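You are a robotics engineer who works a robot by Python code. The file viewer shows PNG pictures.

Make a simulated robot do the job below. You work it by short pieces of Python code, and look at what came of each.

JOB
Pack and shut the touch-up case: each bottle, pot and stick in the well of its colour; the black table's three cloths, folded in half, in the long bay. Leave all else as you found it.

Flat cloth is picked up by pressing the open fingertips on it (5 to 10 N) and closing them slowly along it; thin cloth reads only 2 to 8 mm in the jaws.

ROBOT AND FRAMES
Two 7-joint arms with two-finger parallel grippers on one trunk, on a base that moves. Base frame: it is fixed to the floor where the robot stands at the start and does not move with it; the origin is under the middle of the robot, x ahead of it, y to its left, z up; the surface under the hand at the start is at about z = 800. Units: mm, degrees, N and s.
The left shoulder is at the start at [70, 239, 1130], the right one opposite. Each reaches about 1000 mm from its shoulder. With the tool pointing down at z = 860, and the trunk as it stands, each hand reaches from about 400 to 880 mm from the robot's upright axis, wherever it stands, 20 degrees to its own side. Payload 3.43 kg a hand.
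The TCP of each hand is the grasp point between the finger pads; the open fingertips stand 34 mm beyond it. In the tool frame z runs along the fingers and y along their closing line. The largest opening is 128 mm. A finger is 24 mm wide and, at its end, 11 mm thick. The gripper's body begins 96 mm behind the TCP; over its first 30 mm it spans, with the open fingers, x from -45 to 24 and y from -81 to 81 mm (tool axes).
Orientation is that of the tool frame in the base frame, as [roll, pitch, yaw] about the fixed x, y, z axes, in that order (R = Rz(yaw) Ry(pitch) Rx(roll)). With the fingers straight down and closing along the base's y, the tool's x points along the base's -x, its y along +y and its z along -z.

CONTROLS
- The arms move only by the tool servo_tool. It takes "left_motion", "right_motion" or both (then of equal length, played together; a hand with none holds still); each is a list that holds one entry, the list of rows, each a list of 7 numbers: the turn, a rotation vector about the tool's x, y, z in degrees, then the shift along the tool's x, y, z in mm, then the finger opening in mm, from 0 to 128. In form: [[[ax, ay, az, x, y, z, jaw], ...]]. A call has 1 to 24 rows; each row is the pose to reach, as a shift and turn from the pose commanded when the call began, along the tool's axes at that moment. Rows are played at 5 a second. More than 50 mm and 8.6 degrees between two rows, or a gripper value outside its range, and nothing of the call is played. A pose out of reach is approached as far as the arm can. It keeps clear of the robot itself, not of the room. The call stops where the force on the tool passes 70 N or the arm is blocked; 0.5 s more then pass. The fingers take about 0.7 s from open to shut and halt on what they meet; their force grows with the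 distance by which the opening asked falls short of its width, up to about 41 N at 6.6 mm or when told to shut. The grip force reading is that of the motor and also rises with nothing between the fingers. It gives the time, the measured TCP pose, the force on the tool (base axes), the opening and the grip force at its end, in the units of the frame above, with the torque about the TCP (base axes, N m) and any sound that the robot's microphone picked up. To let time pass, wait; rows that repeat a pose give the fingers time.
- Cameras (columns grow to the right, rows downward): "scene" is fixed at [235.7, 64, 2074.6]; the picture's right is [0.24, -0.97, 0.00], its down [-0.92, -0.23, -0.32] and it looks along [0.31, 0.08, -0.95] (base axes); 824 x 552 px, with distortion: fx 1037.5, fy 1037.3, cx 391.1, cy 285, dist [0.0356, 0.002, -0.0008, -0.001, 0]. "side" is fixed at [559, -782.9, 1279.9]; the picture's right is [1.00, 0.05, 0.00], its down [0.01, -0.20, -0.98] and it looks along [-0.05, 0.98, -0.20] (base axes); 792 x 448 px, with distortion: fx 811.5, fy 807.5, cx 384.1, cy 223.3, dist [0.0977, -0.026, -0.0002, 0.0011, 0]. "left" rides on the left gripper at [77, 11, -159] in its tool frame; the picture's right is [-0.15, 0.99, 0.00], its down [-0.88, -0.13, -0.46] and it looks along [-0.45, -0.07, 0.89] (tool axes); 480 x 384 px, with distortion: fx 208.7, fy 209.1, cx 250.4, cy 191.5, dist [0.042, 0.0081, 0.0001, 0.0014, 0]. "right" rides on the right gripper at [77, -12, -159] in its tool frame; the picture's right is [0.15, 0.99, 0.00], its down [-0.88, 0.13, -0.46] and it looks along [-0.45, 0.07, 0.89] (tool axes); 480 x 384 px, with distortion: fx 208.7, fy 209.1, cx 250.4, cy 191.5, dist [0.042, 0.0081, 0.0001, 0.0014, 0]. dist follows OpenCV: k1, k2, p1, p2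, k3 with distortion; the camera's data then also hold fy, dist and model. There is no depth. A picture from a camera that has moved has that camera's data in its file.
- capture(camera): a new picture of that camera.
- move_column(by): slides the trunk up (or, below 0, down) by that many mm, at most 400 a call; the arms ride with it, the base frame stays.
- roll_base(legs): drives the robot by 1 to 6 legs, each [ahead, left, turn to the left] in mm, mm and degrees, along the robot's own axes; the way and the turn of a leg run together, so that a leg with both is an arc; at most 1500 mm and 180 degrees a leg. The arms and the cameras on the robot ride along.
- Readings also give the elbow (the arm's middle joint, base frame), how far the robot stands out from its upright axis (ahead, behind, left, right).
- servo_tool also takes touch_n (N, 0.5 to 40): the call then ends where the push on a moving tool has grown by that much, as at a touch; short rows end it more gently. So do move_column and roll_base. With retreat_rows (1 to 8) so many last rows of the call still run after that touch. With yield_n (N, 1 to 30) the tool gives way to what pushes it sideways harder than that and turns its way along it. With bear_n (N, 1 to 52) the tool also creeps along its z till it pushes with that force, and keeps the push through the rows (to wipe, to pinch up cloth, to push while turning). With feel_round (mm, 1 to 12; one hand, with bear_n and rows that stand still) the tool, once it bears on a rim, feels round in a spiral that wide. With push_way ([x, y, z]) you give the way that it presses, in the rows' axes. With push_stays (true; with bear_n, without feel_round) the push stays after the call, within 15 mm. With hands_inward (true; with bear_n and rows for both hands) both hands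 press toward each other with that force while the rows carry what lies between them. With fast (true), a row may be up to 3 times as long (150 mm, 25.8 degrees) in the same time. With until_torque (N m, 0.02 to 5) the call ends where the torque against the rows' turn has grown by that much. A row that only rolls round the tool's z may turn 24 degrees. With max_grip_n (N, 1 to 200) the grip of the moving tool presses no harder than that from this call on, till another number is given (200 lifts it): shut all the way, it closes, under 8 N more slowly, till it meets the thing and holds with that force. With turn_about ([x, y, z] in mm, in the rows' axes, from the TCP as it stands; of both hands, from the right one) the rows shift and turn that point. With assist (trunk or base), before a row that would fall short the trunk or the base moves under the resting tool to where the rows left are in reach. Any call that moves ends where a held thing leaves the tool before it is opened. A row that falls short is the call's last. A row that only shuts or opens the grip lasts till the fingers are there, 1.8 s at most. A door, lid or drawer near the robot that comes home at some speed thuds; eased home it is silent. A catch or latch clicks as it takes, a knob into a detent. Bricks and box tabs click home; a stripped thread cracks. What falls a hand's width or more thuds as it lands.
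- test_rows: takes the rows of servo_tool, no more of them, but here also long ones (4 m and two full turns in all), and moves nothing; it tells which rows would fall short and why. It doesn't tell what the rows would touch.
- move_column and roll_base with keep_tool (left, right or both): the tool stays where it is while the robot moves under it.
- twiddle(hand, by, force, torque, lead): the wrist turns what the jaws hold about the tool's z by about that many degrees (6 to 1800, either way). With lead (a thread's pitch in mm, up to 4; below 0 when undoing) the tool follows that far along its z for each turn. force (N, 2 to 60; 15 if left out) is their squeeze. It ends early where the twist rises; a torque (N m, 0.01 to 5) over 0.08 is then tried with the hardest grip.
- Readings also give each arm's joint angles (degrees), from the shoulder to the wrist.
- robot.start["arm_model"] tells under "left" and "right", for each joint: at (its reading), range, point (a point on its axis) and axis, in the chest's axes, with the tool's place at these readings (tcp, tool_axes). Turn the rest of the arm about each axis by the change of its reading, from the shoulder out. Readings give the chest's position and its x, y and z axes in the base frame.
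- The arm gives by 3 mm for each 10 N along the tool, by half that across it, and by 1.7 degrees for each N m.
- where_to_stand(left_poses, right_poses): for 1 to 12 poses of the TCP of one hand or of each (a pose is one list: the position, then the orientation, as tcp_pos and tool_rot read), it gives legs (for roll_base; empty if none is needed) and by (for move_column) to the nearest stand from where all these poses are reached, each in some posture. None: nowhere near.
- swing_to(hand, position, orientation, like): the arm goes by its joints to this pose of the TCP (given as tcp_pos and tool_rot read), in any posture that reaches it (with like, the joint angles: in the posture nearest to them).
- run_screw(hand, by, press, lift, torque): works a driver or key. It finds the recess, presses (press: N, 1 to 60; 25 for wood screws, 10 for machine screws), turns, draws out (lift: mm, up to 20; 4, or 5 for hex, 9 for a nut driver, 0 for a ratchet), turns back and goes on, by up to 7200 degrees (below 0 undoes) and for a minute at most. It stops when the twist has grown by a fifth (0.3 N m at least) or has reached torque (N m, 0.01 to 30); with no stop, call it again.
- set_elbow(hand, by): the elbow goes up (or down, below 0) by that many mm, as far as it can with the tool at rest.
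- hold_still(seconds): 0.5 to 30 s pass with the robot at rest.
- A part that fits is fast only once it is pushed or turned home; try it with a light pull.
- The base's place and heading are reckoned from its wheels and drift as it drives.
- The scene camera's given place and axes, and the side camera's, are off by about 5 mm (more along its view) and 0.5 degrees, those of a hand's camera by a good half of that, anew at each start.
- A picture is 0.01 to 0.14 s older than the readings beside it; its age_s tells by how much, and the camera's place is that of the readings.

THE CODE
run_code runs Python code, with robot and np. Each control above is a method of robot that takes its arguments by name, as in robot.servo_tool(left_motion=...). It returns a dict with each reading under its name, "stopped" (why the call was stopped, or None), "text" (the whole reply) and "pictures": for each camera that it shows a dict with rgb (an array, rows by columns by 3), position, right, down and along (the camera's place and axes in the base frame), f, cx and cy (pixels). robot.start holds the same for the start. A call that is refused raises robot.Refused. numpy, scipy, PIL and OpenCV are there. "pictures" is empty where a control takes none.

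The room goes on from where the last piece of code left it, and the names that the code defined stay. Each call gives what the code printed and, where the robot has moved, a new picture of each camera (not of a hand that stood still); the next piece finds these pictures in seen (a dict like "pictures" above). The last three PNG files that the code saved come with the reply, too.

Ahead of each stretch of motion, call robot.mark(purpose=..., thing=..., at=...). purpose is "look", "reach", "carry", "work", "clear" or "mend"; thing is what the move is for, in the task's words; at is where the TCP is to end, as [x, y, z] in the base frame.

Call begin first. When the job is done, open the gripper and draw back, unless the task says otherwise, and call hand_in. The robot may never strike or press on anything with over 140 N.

Request:
begin()

```text
The code runs in /workdir/runs/start0.
t: 0.0
left_tcp_pos: [375.2, 494.6, 1063.6]
left_tool_rot: [-179.8, 0.2, 179.9]
left_wrist_force: [0.0, 0.0, 0.0]
left_ft_torque: [0.0, 0.0, 0.0]
left_width: 128.1
left_finger_force: 0.1
left_joint angles: [13.5, 111.9, -0.7, 123.2, 115.0, -88.9, 30.2]
left_elbow: [65.0, 637.0, 1293.0]
right_tcp_pos: [587.2, 12.1, 1128.2]
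right_tool_rot: [-179.8, -0.1, 179.9]
right_wrist_force: [0.0, 0.0, 0.0]
right_ft_torque: [0.0, 0.0, 0.0]
right_width: 128.1
right_finger_force: 0.0
right_joint angles: [114.4, 12.2, -89.5, 83.4, -66.9, 98.1, -107.0]
right_elbow: [457.0, -298.0, 1306.0]
trunk travel left (down, up): [-610.0, 330.0]
robot x, y, heading: [0.5, -0.5, -0.2]
stands out: [640.0, 300.0, 720.0, 360.0]
chest position: [3.6, 2.1, 1129.7]
chest axes: [[1.0, 0.0, -0.0032], [0.0, 1.0, -0.0019], [0.0032, 0.0019, 1.0]]
at 0 s; pictures: scene, right, left, side
```

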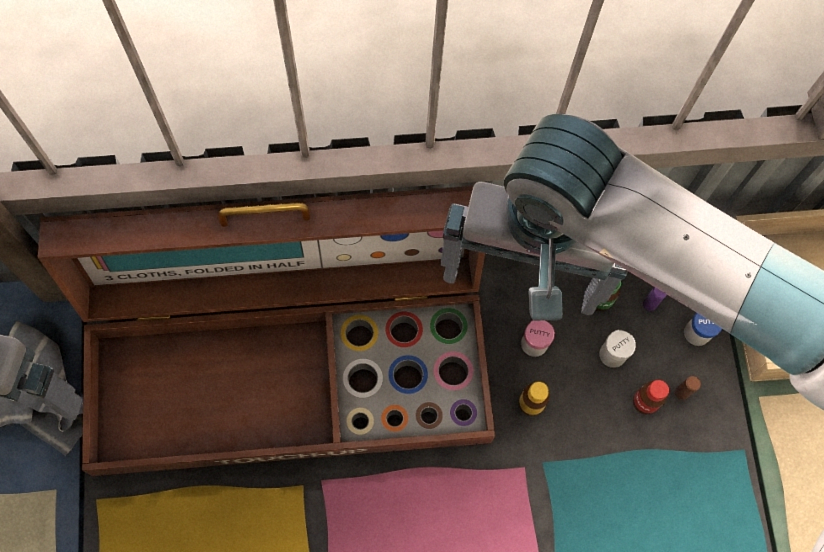

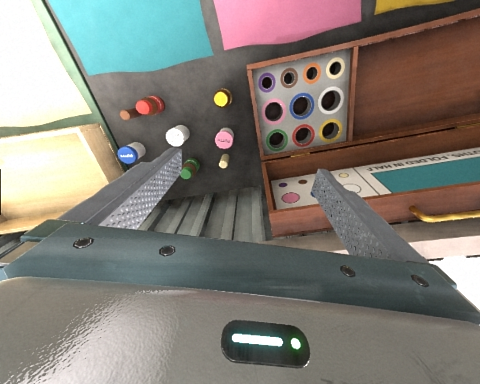

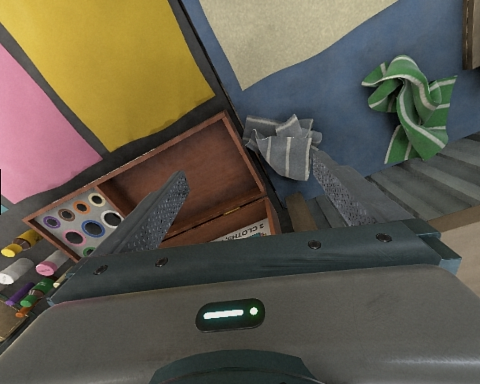

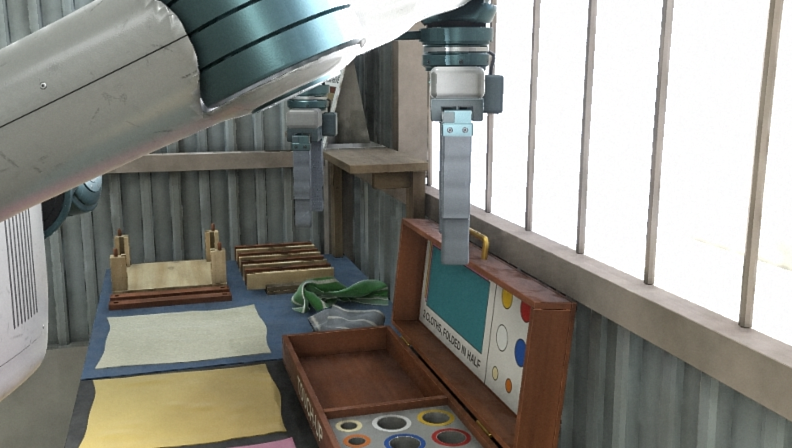

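```python
import numpy as np, cv2, os
from PIL import Image
print(robot.start.keys())
P=robot.start['pictures']
for k,v in P.items():
    print(k,{a:(b if a!='rgb' else b.shape) for a,b in v.items()})
print(robot.start['arm_model'])
def save(img,name,box=None,s=2):
    im=Image.fromarray(img)
    if box: im=im.crop(box)
    im=im.resize((int(im.width*s),int(im.height*s)),Image.LANCZOS)
    im.save(name)
save(P['scene']['rgb'],'a.png',None,2)
save(P['right']['rgb'],'b.png',(0,0,480,260),3.5)
save(P['left']['rgb'],'c.png',(0,0,480,340),3)
print(os.getcwd())
```

```text
dict_keys(['stopped', 'text', 't', 'left_tcp_pos', 'left_tool_rot', 'left_wrist_force', 'left_ft_torque', 'left_width', 'left_finger_force', 'left_joint angles', 'left_elbow', 'right_tcp_pos', 'right_tool_rot', 'right_wrist_force', 'right_ft_torque', 'right_width', 'right_finger_force', 'right_joint angles', 'right_elbow', 'trunk travel left (down, up)', 'robot x, y, heading', 'stands out', 'chest position', 'chest axes', 'pictures', 'arm_model'])
scene {'position': array([ 235.7,   64. , 2074.6]), 'right': array([ 0.2394, -0.9709,  0.    ]), 'down': array([-0.9209, -0.2271, -0.3169]), 'along': array([ 0.3076,  0.0759, -0.9485]), 'f': 1037.5, 'cx': 391.1, 'cy': 285.0, 'fy': 1037.3, 'dist': array([ 0.0356,  0.002 , -0.0008, -0.001 ,  0.    ]), 'model': 'radial', 'age_s': 0.047, 'rgb': (552, 824, 3)}
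right {'position': array([ 509.9,    1.5, 1289. ]), 'right': array([-0.1446,  0.9895, -0.0029]), 'down': array([0.881 , 0.13  , 0.4548]), 'along': array([ 0.4504,  0.0633, -0.8906]), 'f': 208.7, 'cx': 250.4, 'cy': 191.5, 'fy': 209.1, 'dist': array([0.042 , 0.0081, 0.0001, 0.0014, 0.    ]), 'model': 'radial', 'age_s': 0.046, 'rgb': (384, 480, 3)}
left {'position': array([ 296.1,  506.8, 1222.4]), 'right': array([ 0.1485,  0.9889, -0.0023]), 'down': array([ 0.8789, -0.1308,  0.4588]), 'along': array([ 0.4535, -0.0701, -0.8885]), 'f': 208.7, 'cx': 250.4, 'cy': 191.5, 'fy': 209.1, 'dist': array([0.042 , 0.0081, 0.0001, 0.0014, 0.    ]), 'model': 'radial', 'age_s': 0.051, 'rgb': (384, 480, 3)}
side {'position': array([ 559. , -782.9, 1279.9]), 'right': array([0.9986, 0.0522, 0.    ]), 'down': array([ 0.0104, -0.199 , -0.9799]), 'along': array([-0.0512,  0.9786, -0.1993]), 'f': 811.5, 'cx': 384.1, 'cy': 223.3, 'fy': 807.5, 'dist': array([ 0.0977, -0.026 , -0.0002,  0.0011,  0.    ]), 'model': 'radial', 'age_s': 0.026, 'rgb': (448, 792, 3)}
{'left': {'at': [13.49, 111.9, -0.74, 123.21, 115.0, -88.91, 30.2], 'range': [[-66.0, 170.0], [-23.0, 147.0], [-147.0, 147.0], [2.0, 144.0], [-164.0, 164.0], [-115.0, 115.0], [-172.0, 172.0]], 'point': [[66.4, 161.2, 0.9], [66.4, 237.3, 1.0], [55.1, 356.5, 47.8], [60.4, 634.7, 164.3], [168.5, 605.8, 177.1], [366.1, 490.4, 174.5], [366.6, 490.4, 119.5]], 'axis': [[0.0, -1.0, -0.0019], [0.9717, -0.0004, 0.2363], [0.0881, -0.9272, -0.3641], [0.2067, 0.3746, -0.9038], [-0.8636, 0.5041, 0.0114], [-0.5042, -0.8636, -0.0057], [-0.0094, -0.0011, 1.0]], 'slides': [False, False, False, False, False, False, False], 'tcp': [368.3, 490.6, -61.5], 'tool_axes': [[-1.0, 0.0014, -0.0094], [0.0014, 1.0, 0.0011], [0.0094, 0.0011, -1.0]]}, 'right': {'at': [114.44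, 12.18, -89.53, 83.41, -66.89, 98.1, -106.98], 'range': [[-66.0, 170.0], [-23.0, 147.0], [-147.0, 147.0], [2.0, 144.0], [-164.0, 164.0], [-115.0, 115.0], [-172.0, 172.0]], 'point': [[66.4, -165.4, 0.3], [66.4, -241.6, 0.1], [180.6, -268.8, 52.4], [453.2, -300.4, 177.6], [512.5, -208.9, 205.8], [578.7, 7.7, 238.6], [579.0, 7.8, 183.6]], 'axis': [[0.0, -1.0, -0.0019], [0.4166, 0.0017, -0.9091], [0.8886, -0.2117, 0.4068], [-0.4182, -0.0098, 0.9083], [0.2891, 0.9465, 0.1433], [-0.9562, 0.2928, -0.0048], [0.0054, 0.001, -1.0]], 'slides': [False, False, False, False, False, False, False], 'tcp': [579.9, 7.9, 2.6], 'tool_axes': [[-1.0, 0.0009, -0.0054], [0.0008, 1.0, 0.001], [0.0054, 0.001, -1.0]]}}
/workdir/runs/start0
at 0 s; pictures: a.png, b.png, c.png
```

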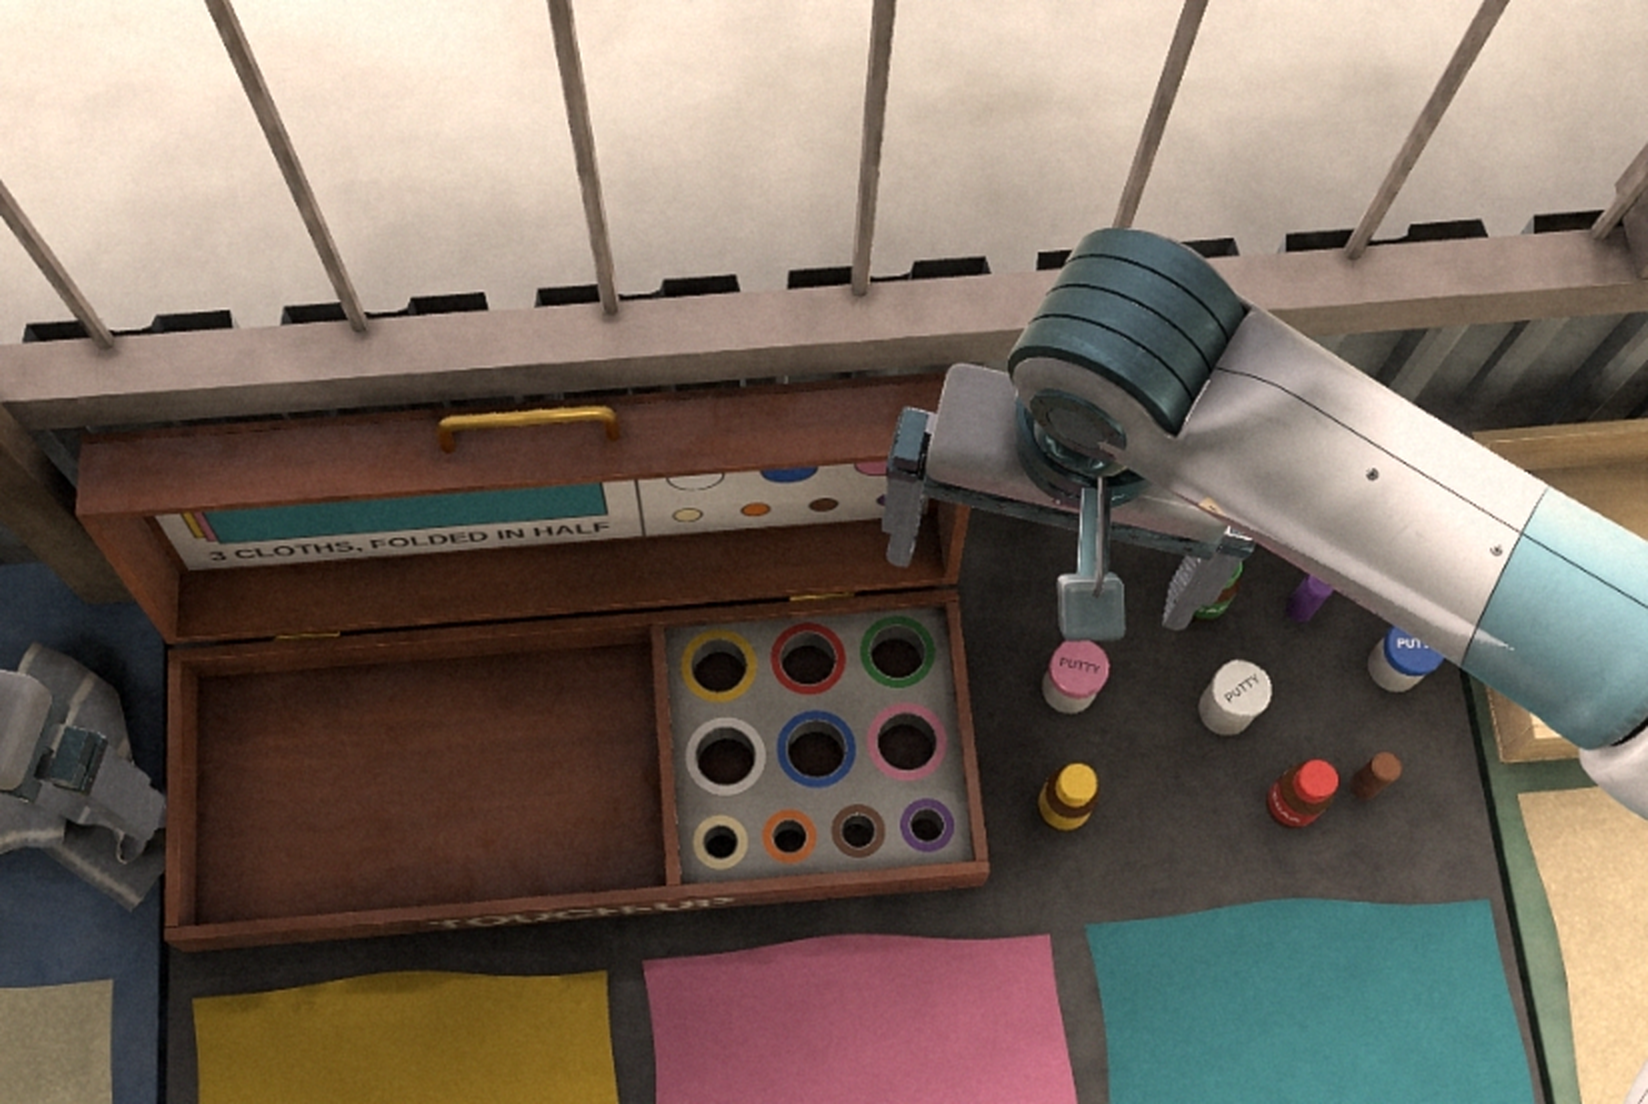

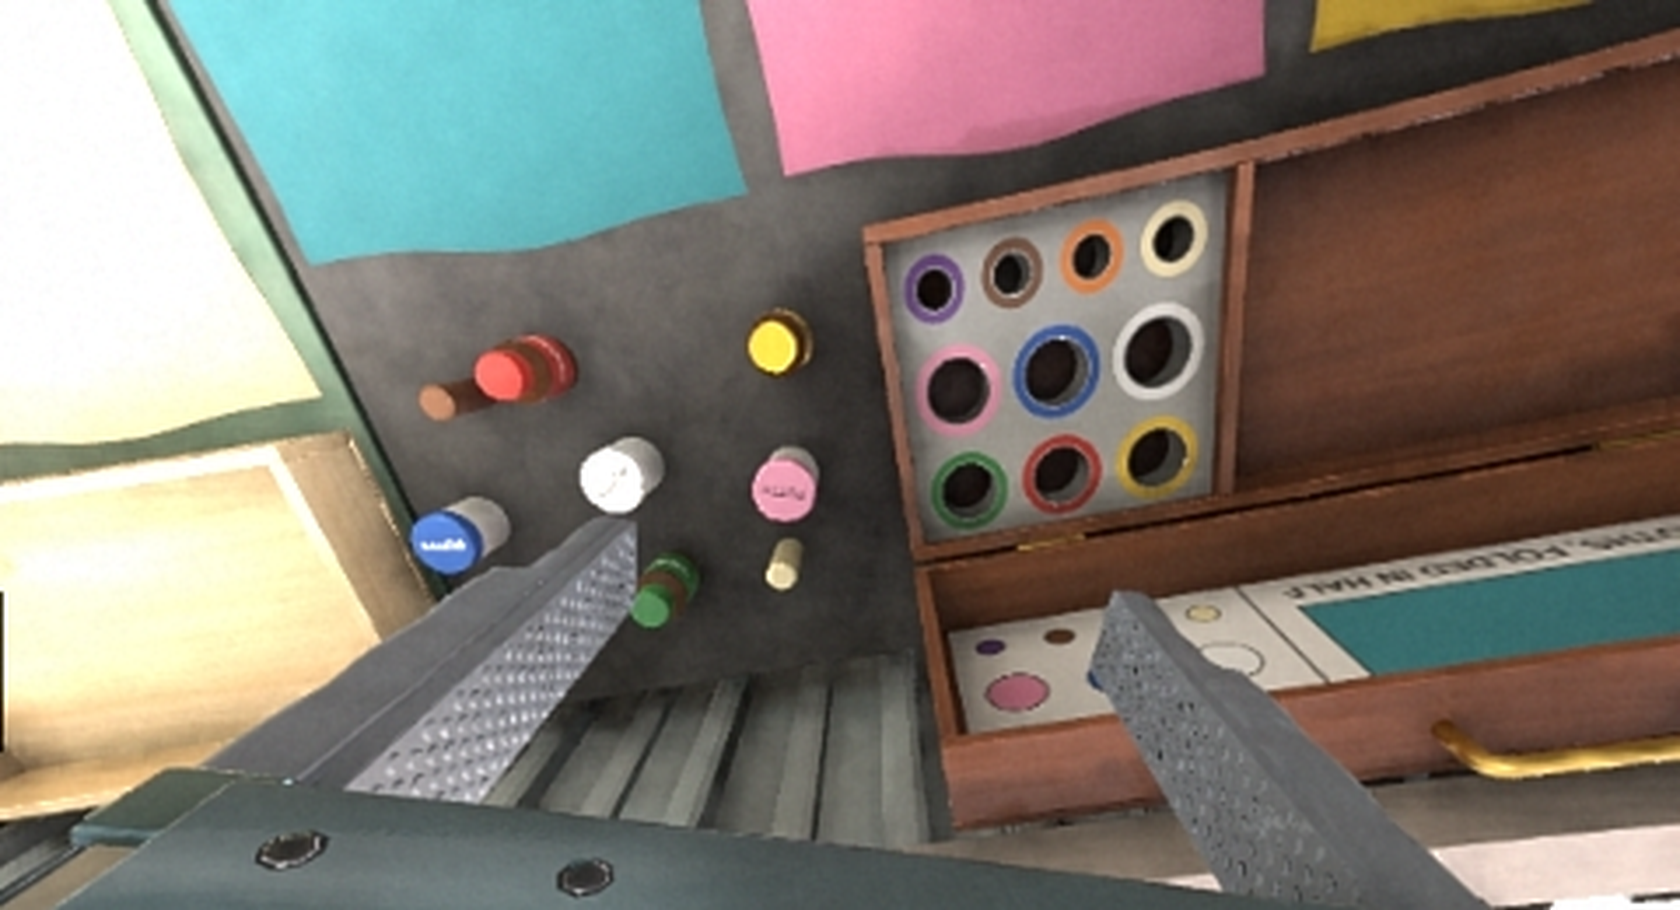

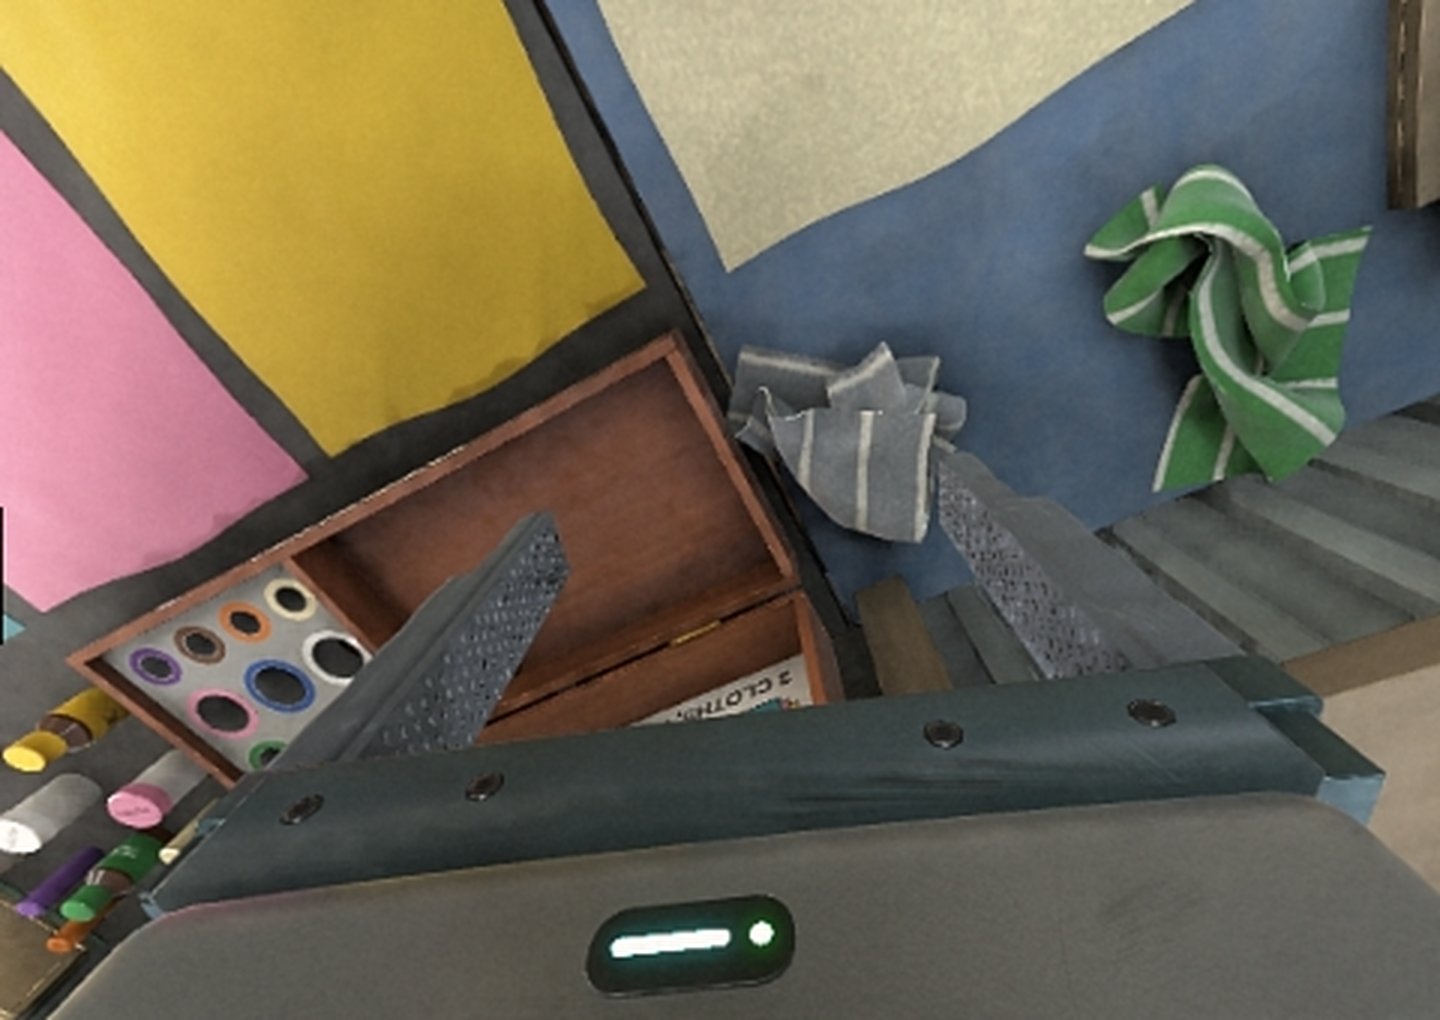

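```python
from scipy.spatial.transform import Rotation as Rot
from scipy.optimize import least_squares
def K(c): return np.array([[c['f'],0,c['cx']],[0,c['fy'],c['cy']],[0,0,1.]])
def Rc(c): return np.array([c['right'],c['down'],c['along']])
def ray(c,uv):
    p=cv2.undistortPoints(np.array(uv,float).reshape(-1,1,2),K(c),np.array(c['dist'])).reshape(-1,2)
    d=np.c_[p,np.ones(len(p))]@Rc(c)
    d/=np.linalg.norm(d,axis=1)[:,None]
    return d
def onz(c,uv,z):
    d=ray(c,uv); o=np.array(c['position'])
    t=(z-o[2])/d[:,2]
    r=o+d*t[:,None]
    return r[0] if np.ndim(uv)==1 else r
def proj(c,X):
    X=np.array(X,float); one=X.ndim==1
    Y=(X.reshape(-1,3)-c['position'])@Rc(c).T
    p,_=cv2.projectPoints(Y,np.zeros(3),np.zeros(3),K(c),np.array(c['dist']))
    p=p.reshape(-1,2)
    return p[0] if one else p
def tri(obs):
    A=np.zeros((3,3));b=np.zeros(3)
    for c,uv in obs:
        d=ray(c,uv)[0];M=np.eye(3)-np.outer(d,d)
        A+=M;b+=M@np.array(c['position'])
    X=np.linalg.solve(A,b)
    return X,[np.round(proj(c,X)-uv,1) for c,uv in obs]
np.set_printoptions(precision=1,suppress=True)
save(P['side']['rgb'],'a.png',(60,180,620,448),3)
save(P['scene']['rgb'],'b.png',(320,220,780,460),4)
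save(P['left']['rgb'],'c.png',(0,190,160,340),7)
```

```text
at 0 s; pictures: a.png, b.png, c.png
```

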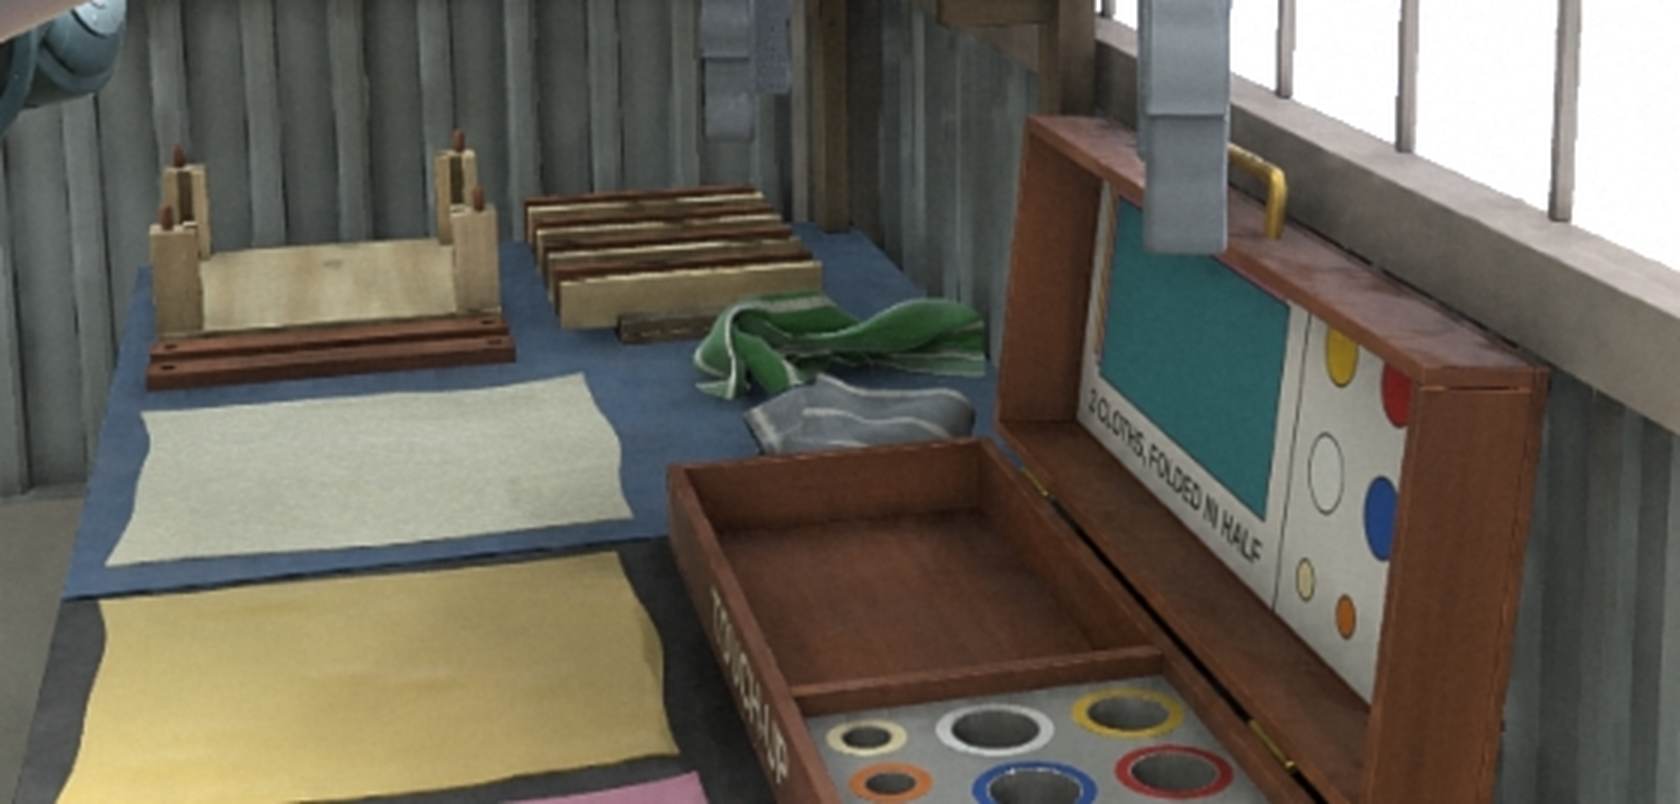

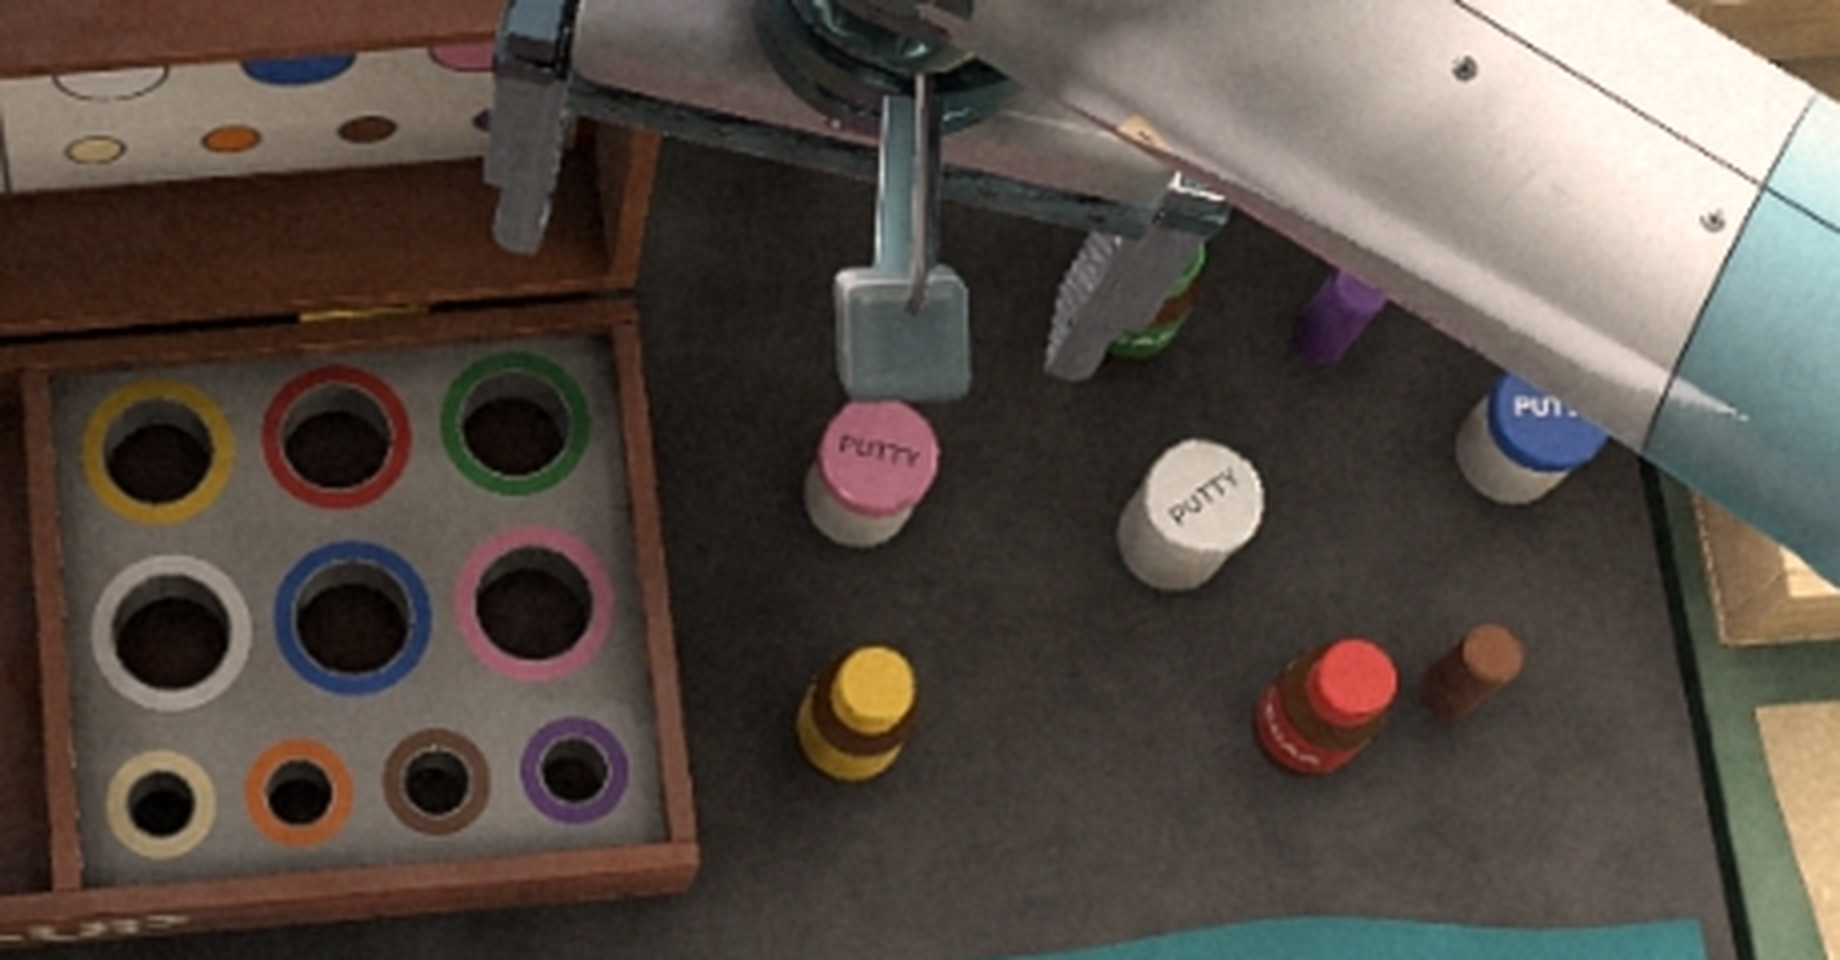

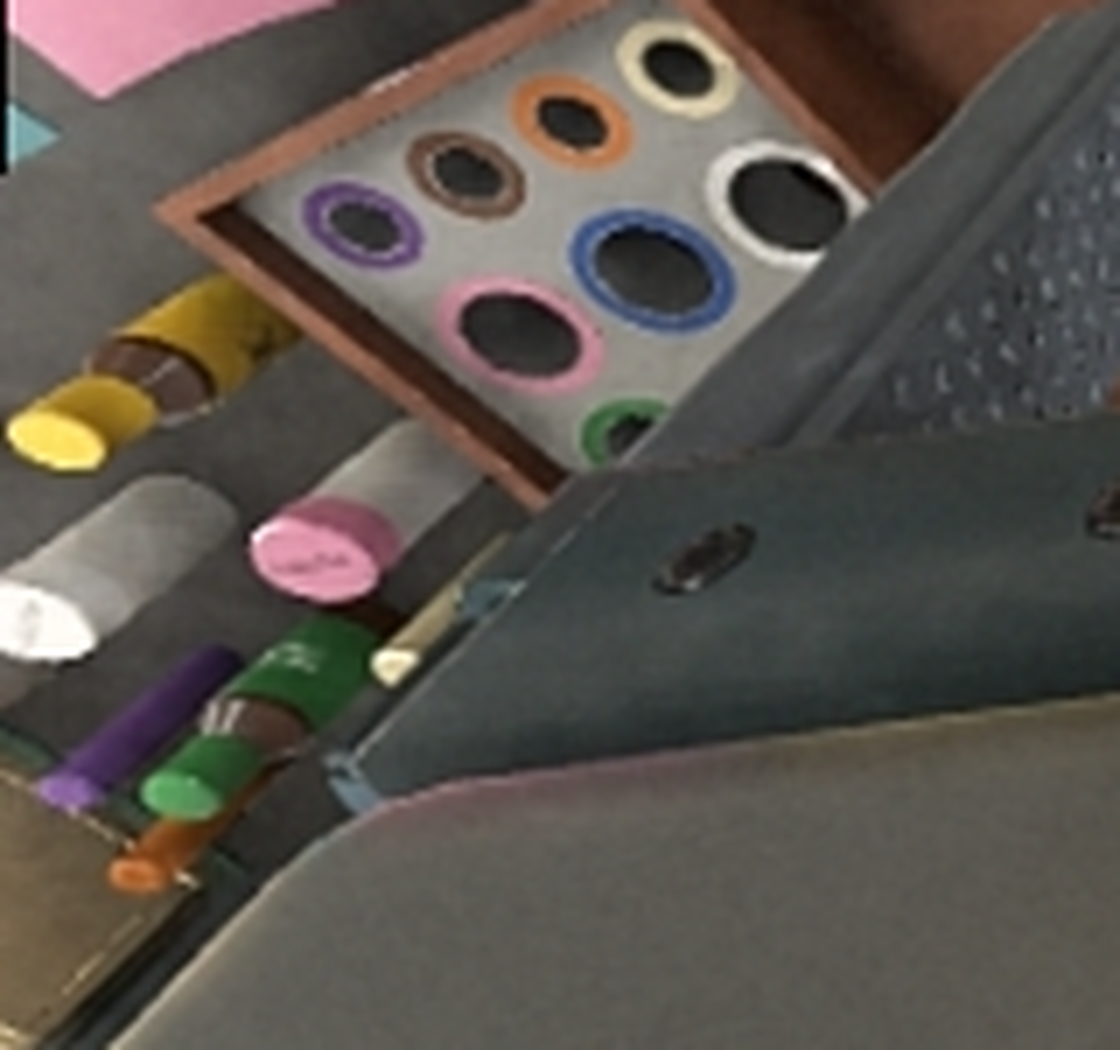

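```python
def U(p,off,s): return (np.array(p,float)+0.5)/s-0.5+np.array(off)
S=lambda p:U(p,(320,220),4); S2=lambda p:U(p,(0,0),2)
Rr=lambda p:U(p,(0,0),3.5); L=lambda p:U(p,(0,190),7); L3=lambda p:U(p,(0,0),3); D=lambda p:U(p,(60,180),3)
obs={
'w_yellow':dict(scene=S((158,451)),right=Rr((1157,457)),side=D((1128,713))),
'w_red':dict(scene=S((336,437)),right=Rr((1062,473)),side=D((1173,771))),
'w_green':dict(scene=S((515,423)),right=Rr((969,489))),
'w_white':dict(scene=S((171,633)),right=Rr((1158,350)),side=D((995,729)),left=L((788,204))),
'w_blue':dict(scene=S((352,617)),right=Rr((1056,370)),side=D((1034,790)),left=L((653,270))),
'w_pink':dict(scene=S((533,603)),right=Rr((959,390)),left=L((521,334))),
'w_cream':dict(scene=S((161,804)),right=Rr((1174,238)),side=D((867,737)),left=L((678,68))),
'w_orange':dict(scene=S((299,792)),right=Rr((1092,256)),side=D((890,783)),left=L((572,121))),
'w_brown':dict(scene=S((436,781)),right=Rr((1012,272)),left=L((466,174))),
'w_purple':dict(scene=S((574,770)),right=Rr((934,288)),left=L((363,225))),
't_yellow':dict(scene=S((875,681)),right=Rr((772,346)),left=L((56,438))),
't_red':dict(scene=S((1359,675)),right=Rr((502,375))),
't_brown':dict(scene=S((1493,653)),right=Rr((437,401))),
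't_white':dict(scene=S((1205,494)),right=Rr((612,481)),left=L((35,623))),
't_pink':dict(scene=S((880,452)),right=Rr((784,491)),left=L((315,561))),
't_blue':dict(scene=S((1553,405)),right=Rr((442,543))),
't_green':dict(right=Rr((652,607)),left=L((183,795))),
't_cream':dict(right=Rr((782,572)),left=L((395,664))),
't_purple':dict(scene=S((1362,288)),left=L((70,792))),
'cy_fl':dict(scene=S2((193,998)),left=L3((647,287)),side=D((617,551))),
'cy_fr':dict(scene=S2((607,971)),left=L3((330,457)),side=D((680,754)),right=Rr((1311,52))),
'cp_fl':dict(scene=S2((643,961)),left=L3((309,476)),side=D((697,772)),right=Rr((1264,74))),
'cp_fr':dict(scene=S2((1050,935)),left=L((101,99)),right=Rr((786,177))),
'ct_fl':dict(scene=S2((1087,926)),left=L((62,135)),right=Rr((748,193))),
'ct_fr':dict(scene=S2((1490,900)),right=Rr((311,265))),
'cb_fr':dict(scene=S2((112,980)),left=L3((728,272)),side=D((633,518))),
'case_nl':dict(scene=S2((165,928)),left=L3((675,330)),side=D((668,466))),
'case_nr':dict(scene=S((697,863)),left=L((153,210)),right=Rr((864,229))),
'lid_tl':dict(scene=S2((77,512)),side=D((1030,117))),
'lid_tr':dict(right=Rr((945,737)),side=D((1420,386))),
}
for k,o in obs.items():
    X,r=tri([(P[c],uv) for c,uv in o.items()]); print(k,X,r)
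def adj(c,p):
    c=dict(c); R=Rot.from_rotvec(np.radians(p[:3])).as_matrix()
    for a in('right','down','along'): c[a]=R@c[a]
    c['position']=c['position']+p[3:6]
    return c
cams=['scene','side','left','right']; names=list(obs)
sig={'scene':[.4]*3+[4,4,7],'side':[.4]*3+[4,7,4],'left':[.25]*3+[2]*3,'right':[.25]*3+[2]*3}
def res(x):
    r=[];C={}
    for i,c in enumerate(cams):
        C[c]=adj(P[c],x[6*i:6*i+6]); r+=list(x[6*i:6*i+6]/np.array(sig[c]))
    for j,n in enumerate(names):
        X=x[24+3*j:27+3*j]
        for c,uv in obs[n].items(): r+=list((proj(C[c],X)-uv)/0.4)
    return np.array(r)
x0=np.r_[np.zeros(24),np.concatenate([tri([(P[c],uv) for c,uv in obs[n].items()])[0] for n in names])]
sol=least_squares(res,x0,loss='soft_l1')
np.set_printoptions(precision=2,suppress=True)
print(sol.x[:24].reshape(4,6), np.std(sol.fun))
C0={c:adj(P[c],sol.x[6*i:6*i+6]) for i,c in enumerate(cams)}
PT={n:sol.x[24+3*j:27+3*j] for j,n in enumerate(names)}
np.set_printoptions(precision=1,suppress=True)
for n in names: print(n,PT[n],[proj(C0[c],PT[n])-uv for c,uv in obs[n].items()])
```

```text
w_yellow [572.2 184.9 829.1] [array([ 2.5, -1.4]), array([ 1.9, -0.1]), array([-1.3,  1.4])]
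w_red [589.5 131.1 829.9] [array([ 3.2, -1.1]), array([2.1, 0.1]), array([-1.5,  1.4])]
w_green [621.   81.6 771.7] [array([0.2, 1. ]), array([0.2, 0.5])]
w_white [516.2 164.7 831.8] [array([ 3.8, -1. ]), array([1.7, 0.3]), array([-1.8, -0.1]), array([ 0.9, -0.5])]
w_blue [534.1 111.5 831.6] [array([ 4.1, -0.7]), array([2. , 0.5]), array([-1.7,  0.1]), array([ 0.7, -0.5])]
w_pink [551.1  58.6 832. ] [array([ 3.9, -0.3]), array([ 2.2, -0.1]), array([ 0.3, -0.5])]
w_cream [464.1 154.9 832. ] [array([ 3.5, -1.1]), array([1.6, 0.5]), array([-1.5, -0.3]), array([ 0.7, -0.8])]
w_orange [477.3 115.  831.6] [array([ 3.6, -0.7]), array([1.8, 0.5]), array([-1.3, -0.2]), array([ 0.6, -0.7])]
w_brown [489.8  75.1 832.3] [array([ 3.8, -0.2]), array([2.3, 0.3]), array([ 0.1, -0.7])]
w_purple [503.   35.  832.1] [array([ 4., -0.]), array([2.4, 0.3]), array([-0. , -0.6])]
t_yellow [541.7 -45.4 869.3] [array([4.3, 0.6]), array([3. , 0.5]), array([-0.4, -0.1])]
t_red [ 569.6 -172.7  904.9] [array([ 1.3, -1.6]), array([ 0.8, -1.3])]
t_brown [ 588.9 -211.3  893.1] [array([ 1. , -1.8]), array([ 0.5, -1.4])]
t_white [ 628.9 -134.   849.9] [array([4.9, 0. ]), array([3.7, 0.1]), array([-1.1,  0.2])]
t_pink [619.2 -34.8 849.1] [array([ 4.5, -0.6]), array([ 2.7, -0.3]), array([-0.2, -0.2])]
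t_blue [ 661.8 -213.8  903.8] [array([-0. , -0.4]), array([ 0. , -0.3])]
t_green [ 701.1 -113.7  864.6] [array([0.1, 0.3]), array([-0.1, -0.2])]
t_cream [671.4 -37.3 848.8] [array([-0. , -0.1]), array([0.1, 0.1])]
t_purple [ 702.5 -162.9  855.2] [array([-0.1, -0.1]), array([-0. , -0.1])]
cy_fl [303.6 442.4 799.5] [array([ 4.1, -2.3]), array([ 1.3, -2.4]), array([-0.3, -1. ])]
cy_fr [377.4 204.5 799.3] [array([ 3.5, -1.6]), array([ 0.7, -1.3]), array([-1.2, -0.8]), array([1.1, 0.5])]
cp_fl [388.2 184.9 800.4] [array([ 3.4, -1.5]), array([ 0.5, -1.2]), array([-1.2, -0.5]), array([1.3, 0.5])]
cp_fr [462.4 -53.3 799.3] [array([ 3.8, -0.8]), array([-0.7, -0.8]), array([2.5, 0.4])]
ct_fl [473.1 -73.9 798.9] [array([ 3.4, -0.7]), array([-1. , -0.7]), array([2.4, 0.6])]
ct_fr [ 542.1 -298.9  830.1] [array([ 1.8, -2.3]), array([ 0.9, -1.8])]
cb_fr [302.6 492.9 799.1] [array([ 4.5, -2.4]), array([ 1.6, -2.6]), array([-0.2, -0.9])]
case_nl [330.4 459.3 841.8] [array([2.4, 2.4]), array([1.6, 0.3]), array([ 0.6, -1. ])]
case_nr [482.6  -6.3 842.4] [array([ 3.9, -0.4]), array([-0.5, -0.8]), array([2.6, 0.6])]
lid_tl [ 520.2  524.8 1021.2] [array([ 0.2, -1.4]), array([-0.9,  0.3])]
lid_tr [ 673.7   54.3 1018.6] [array([ 0. , -0.2]), array([ 0.2, -0.1])]
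[[-0.3  -0.29 -0.26 -2.57 -1.19 -0.1 ]
 [-0.2   0.16 -0.21 -2.25  0.43  1.4 ]
 [-0.02  0.06  0.02 -0.47 -0.17  2.39]
 [-0.02  0.    0.17  2.23  0.43 -5.02]] 1.0689900328019073
w_yellow [573.7 178.2 831.5] [array([-0.1, -0.1]), array([-0.2,  0. ]), array([-0.1, -0. ])]
w_red [590.9 125.2 832. ] [array([0. , 0.1]), array([0. , 0.2]), array([-0., -0.])]
w_green [608.8  72.  831. ] [array([0. , 0.2]), array([0.1, 0.3])]
w_white [518.2 160.  831.7] [array([0., 0.]), array([-0. ,  0.3]), array([-0.3, -0. ]), array([0.1, 0.1])]
w_blue [536.  107.  831.7] [array([0.1, 0.3]), array([0.2, 0.3]), array([-0.,  0.]), array([0. , 0.1])]
w_pink [553.6  54.1 831.7] [array([-0. ,  0.1]), array([-0.,  0.]), array([0. , 0.1])]
w_cream [466.1 150.1 831.9] [array([-0.1, -0. ]), array([-0.1,  0.1]), array([-0.1, -0. ]), array([-0.,  0.])]
w_orange [479.3 110.3 831.7] [array([-0.1,  0.2]), array([-0., -0.]), array([0.2, 0. ]), array([-0.1,  0.1])]
w_brown [492.4  70.6 832. ] [array([0.1, 0.2]), array([0.1, 0.2]), array([0. , 0.1])]
w_purple [505.6  30.6 831.8] [array([0.1, 0.2]), array([0.2, 0.2]), array([0. , 0.2])]
t_yellow [544.2 -49.6 869.2] [array([0.1, 0.6]), array([0.2, 0.3]), array([0.1, 0.4])]
t_red [ 580.5 -188.3  868.8] [array([-0.2,  0.2]), array([-0.2,  0.5])]
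t_brown [ 600.7 -229.   856.5] [array([ 0., -0.]), array([ 0. , -0.1])]
t_white [ 631.7 -138.6  848.2] [array([0.2, 0.1]), array([0.6, 0.1]), array([-0.1, -0. ])]
t_pink [621.5 -39.1 848.4] [array([ 0.1, -0.2]), array([ 0.1, -0.2]), array([-0.1, -0.1])]
t_blue [ 680.7 -234.6  860.4] [array([-0.,  0.]), array([-0. ,  0.1])]
t_green [ 699.  -110.6  868.7] [array([-0., -0.]), array([0., 0.])]
t_cream [670.2 -36.  852.2] [array([-0.1, -0.3]), array([0.2, 0.3])]
t_purple [ 708.  -174.   851.3] [array([-0. , -0.1]), array([-0.1, -0.3])]
cy_fl [305.7 438.3 797.1] [array([ 0.1, -0.2]), array([ 0. , -0.4]), array([ 0., -0.])]
cy_fr [379.5 199.9 798.7] [array([ 0. , -0.3]), array([ 0.2, -0.1]), array([-0.1, -0.1]), array([-0.2, -0.3])]
cp_fl [390.3 180.2 800. ] [array([-0.1, -0.3]), array([-0. ,  0.1]), array([-0.1,  0.1]), array([-0.1, -0.3])]
cp_fr [464.8 -58.  798. ] [array([-0. , -0.4]), array([ 0. , -0.2]), array([-0.2, -0.4])]
ct_fl [475.5 -79.  796.9] [array([-0.2, -0.3]), array([-0. , -0.3]), array([-0.6, -0.1])]
ct_fr [ 549.3 -316.1  800.8] [array([ 0.2, -0.2]), array([ 0.2, -0.6])]
cb_fr [304.7 489.2 796.5] [array([ 0.2, -0.2]), array([ 0.1, -0.5]), array([ 0. , -0.1])]
case_nl [332.6 454.1 839.3] [array([-0.7,  4.7]), array([-0.5,  2.3]), array([0.8, 0.1])]
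case_nr [485.  -10.7 841.8] [array([ 0. , -0.1]), array([-0.1, -0.2]), array([ 0., -0.])]
lid_tl [ 523.6  516.6 1020.1] [array([ 0. , -0.1]), array([-0.1,  0. ])]
lid_tr [ 673.9   54.5 1016.3] [array([ 0. , -0.3]), array([ 0.1, -0.1])]
at 0 s; pictures: none, as the robot has not moved
```

```python
TH=np.radians(18.3)
eu=np.array([np.cos(TH),np.sin(TH),0]); ev=np.array([-np.sin(TH),np.cos(TH),0]); ez=np.array([0,0,1.])
B=np.array([eu,ev,ez])
def T(X): return np.array(X,float)@B.T     # base -> table
def Bs(X): return np.array(X,float)@B      # table -> base
for n in names: print(n,T(PT[n]))
from PIL import ImageDraw
def ortho(c,z,ur,vr,s=1.5,grid=50,img=None):
    us=np.arange(ur[1],ur[0],-1/s); vs=np.arange(vr[1],vr[0],-1/s)
    V,Uu=np.meshgrid(vs,us)
    X=Bs(np.stack([Uu,V,np.full_like(V,z)],-1).reshape(-1,3))
    Y=(X-c['position'])@Rc(c).T
    x=Y[:,0]/Y[:,2];y=Y[:,1]/Y[:,2];r2=x*x+y*y;k1,k2,p1,p2,k3=c['dist']
    f=1+k1*r2+k2*r2*r2
    px=(x*f+2*p1*x*y+p2*(r2+2*x*x))*c['f']+c['cx'];py=(y*f+p1*(r2+2*y*y)+2*p2*x*y)*c['fy']+c['cy']
    bad=(Y[:,2]<=0)|(r2>2.5);px[bad]=-10;py[bad]=-10
    im=cv2.remap(c['rgb'] if img is None else img,px.reshape(V.shape).astype('f4'),py.reshape(V.shape).astype('f4'),cv2.INTER_CUBIC)
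    if not grid: return im
    im=Image.fromarray(im);d=ImageDraw.Draw(im,'RGBA')
    for u in np.arange(np.ceil(ur[0]/grid)*grid,ur[1],grid):
        y=(ur[1]-u)*s;d.line([(0,y),(im.width,y)],fill=(255,255,255,60));d.text((2,y),str(int(u)),fill=(255,255,0,255))
    for v in np.arange(np.ceil(vr[0]/grid)*grid,vr[1],grid):
        x=(vr[1]-v)*s;d.line([(x,0),(x,im.height)],fill=(255,255,255,60));d.text((x+2,2),str(int(v)),fill=(255,255,0,255))
    return im
ortho(C0['scene'],842,(380,760),(-560,420),1.8).save('a.png')
ortho(C0['side'],799,(80,700),(0,700),1.5).save('b.png')
ortho(C0['right'],799,(250,780),(-600,300),1.6).save('c.png')
for nm,p in dict(y_nl=(100,601),tab=(63,598),b_nl=(143,411),b_nr=(105,566),b_fl=(583,373)).items(): print(nm,T(onz(C0['side'],D(p),799)))
print('handle',[T(tri([(C0['scene'],S2(a)),(C0['right'],Rr(b))])[0]) for a,b in [((613,437),(1441,730))]])
print('handle side',T(tri([(C0['scene'],S2((613,437))),(C0['side'],D((1273,236)))])[0]),T(tri([(C0['scene'],S2((606,413))),(C0['side'],D((1276,174)))])[0]))
print('lid back l',T(tri([(C0['scene'],S2((80,436))),(C0['side'],D((1108,116)))])[0]))
print('hinge',tri([(C0['scene'],S2((822,598))),(C0['side'],D((1272,745))),(C0['right'],Rr((1052,543)))]),T(tri([(C0['scene'],S2((822,598))),(C0['side'],D((1272,745))),(C0['right'],Rr((1052,543)))])[0]))
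```

```text
w_yellow [600.6 -10.9 831.5]
w_red [600.3 -66.6 832. ]
w_green [ 600.6 -122.8  831. ]
w_white [542.2 -10.9 831.7]
w_blue [542.4 -66.7 831.7]
w_pink [ 542.6 -122.5  831.7]
w_cream [489.7  -3.9 831.9]
w_orange [489.7 -45.7 831.7]
w_brown [489.6 -87.6 832. ]
w_purple [ 489.6 -129.7  831.8]
t_yellow [ 501.1 -217.9  869.2]
t_red [ 492.  -361.1  868.8]
t_brown [ 498.4 -406.   856.5]
t_white [ 556.2 -329.9  848.2]
t_pink [ 577.8 -232.3  848.4]
t_blue [ 572.6 -436.5  860.4]
t_green [ 628.9 -324.5  868.7]
t_cream [ 625.  -244.6  852.2]
t_purple [ 617.5 -387.5  851.3]
cy_fl [427.9 320.1 797.1]
cy_fr [423.1  70.6 798.7]
cp_fl [427.1  48.5 800. ]
cp_fr [ 423. -201.  798.]
ct_fl [ 426.7 -224.3  796.9]
ct_fr [ 422.3 -472.6  800.8]
cb_fr [442.9 368.7 796.5]
case_nl [458.4 326.7 839.3]
case_nr [ 457.1 -162.5  841.8]
lid_tl [ 659.4  326.  1020.1]
lid_tr [ 656.9 -159.8 1016.3]
y_nl [170.7 323.8 799. ]
tab [152.8 333.5 799. ]
b_nl [174.9 638.2 799. ]
b_nr [169.9 372.5 799. ]
b_fl [446.5 638.5 799. ]
handle [array([ 679.4,   36.2, 1025.3])]
handle side [ 680.8   36.6 1021.5] [ 682.9   38.4 1048.8]
lid back l [ 704.2  326.1 1018.1]
hinge (array([629.4, 126.1, 843.7]), [array([-0.5, -1.4]), array([-0.5, -0. ]), array([-0.3, -0.6])]) [637.1 -77.9 843.7]
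at 0 s; pictures: a.png, b.png, c.png
```

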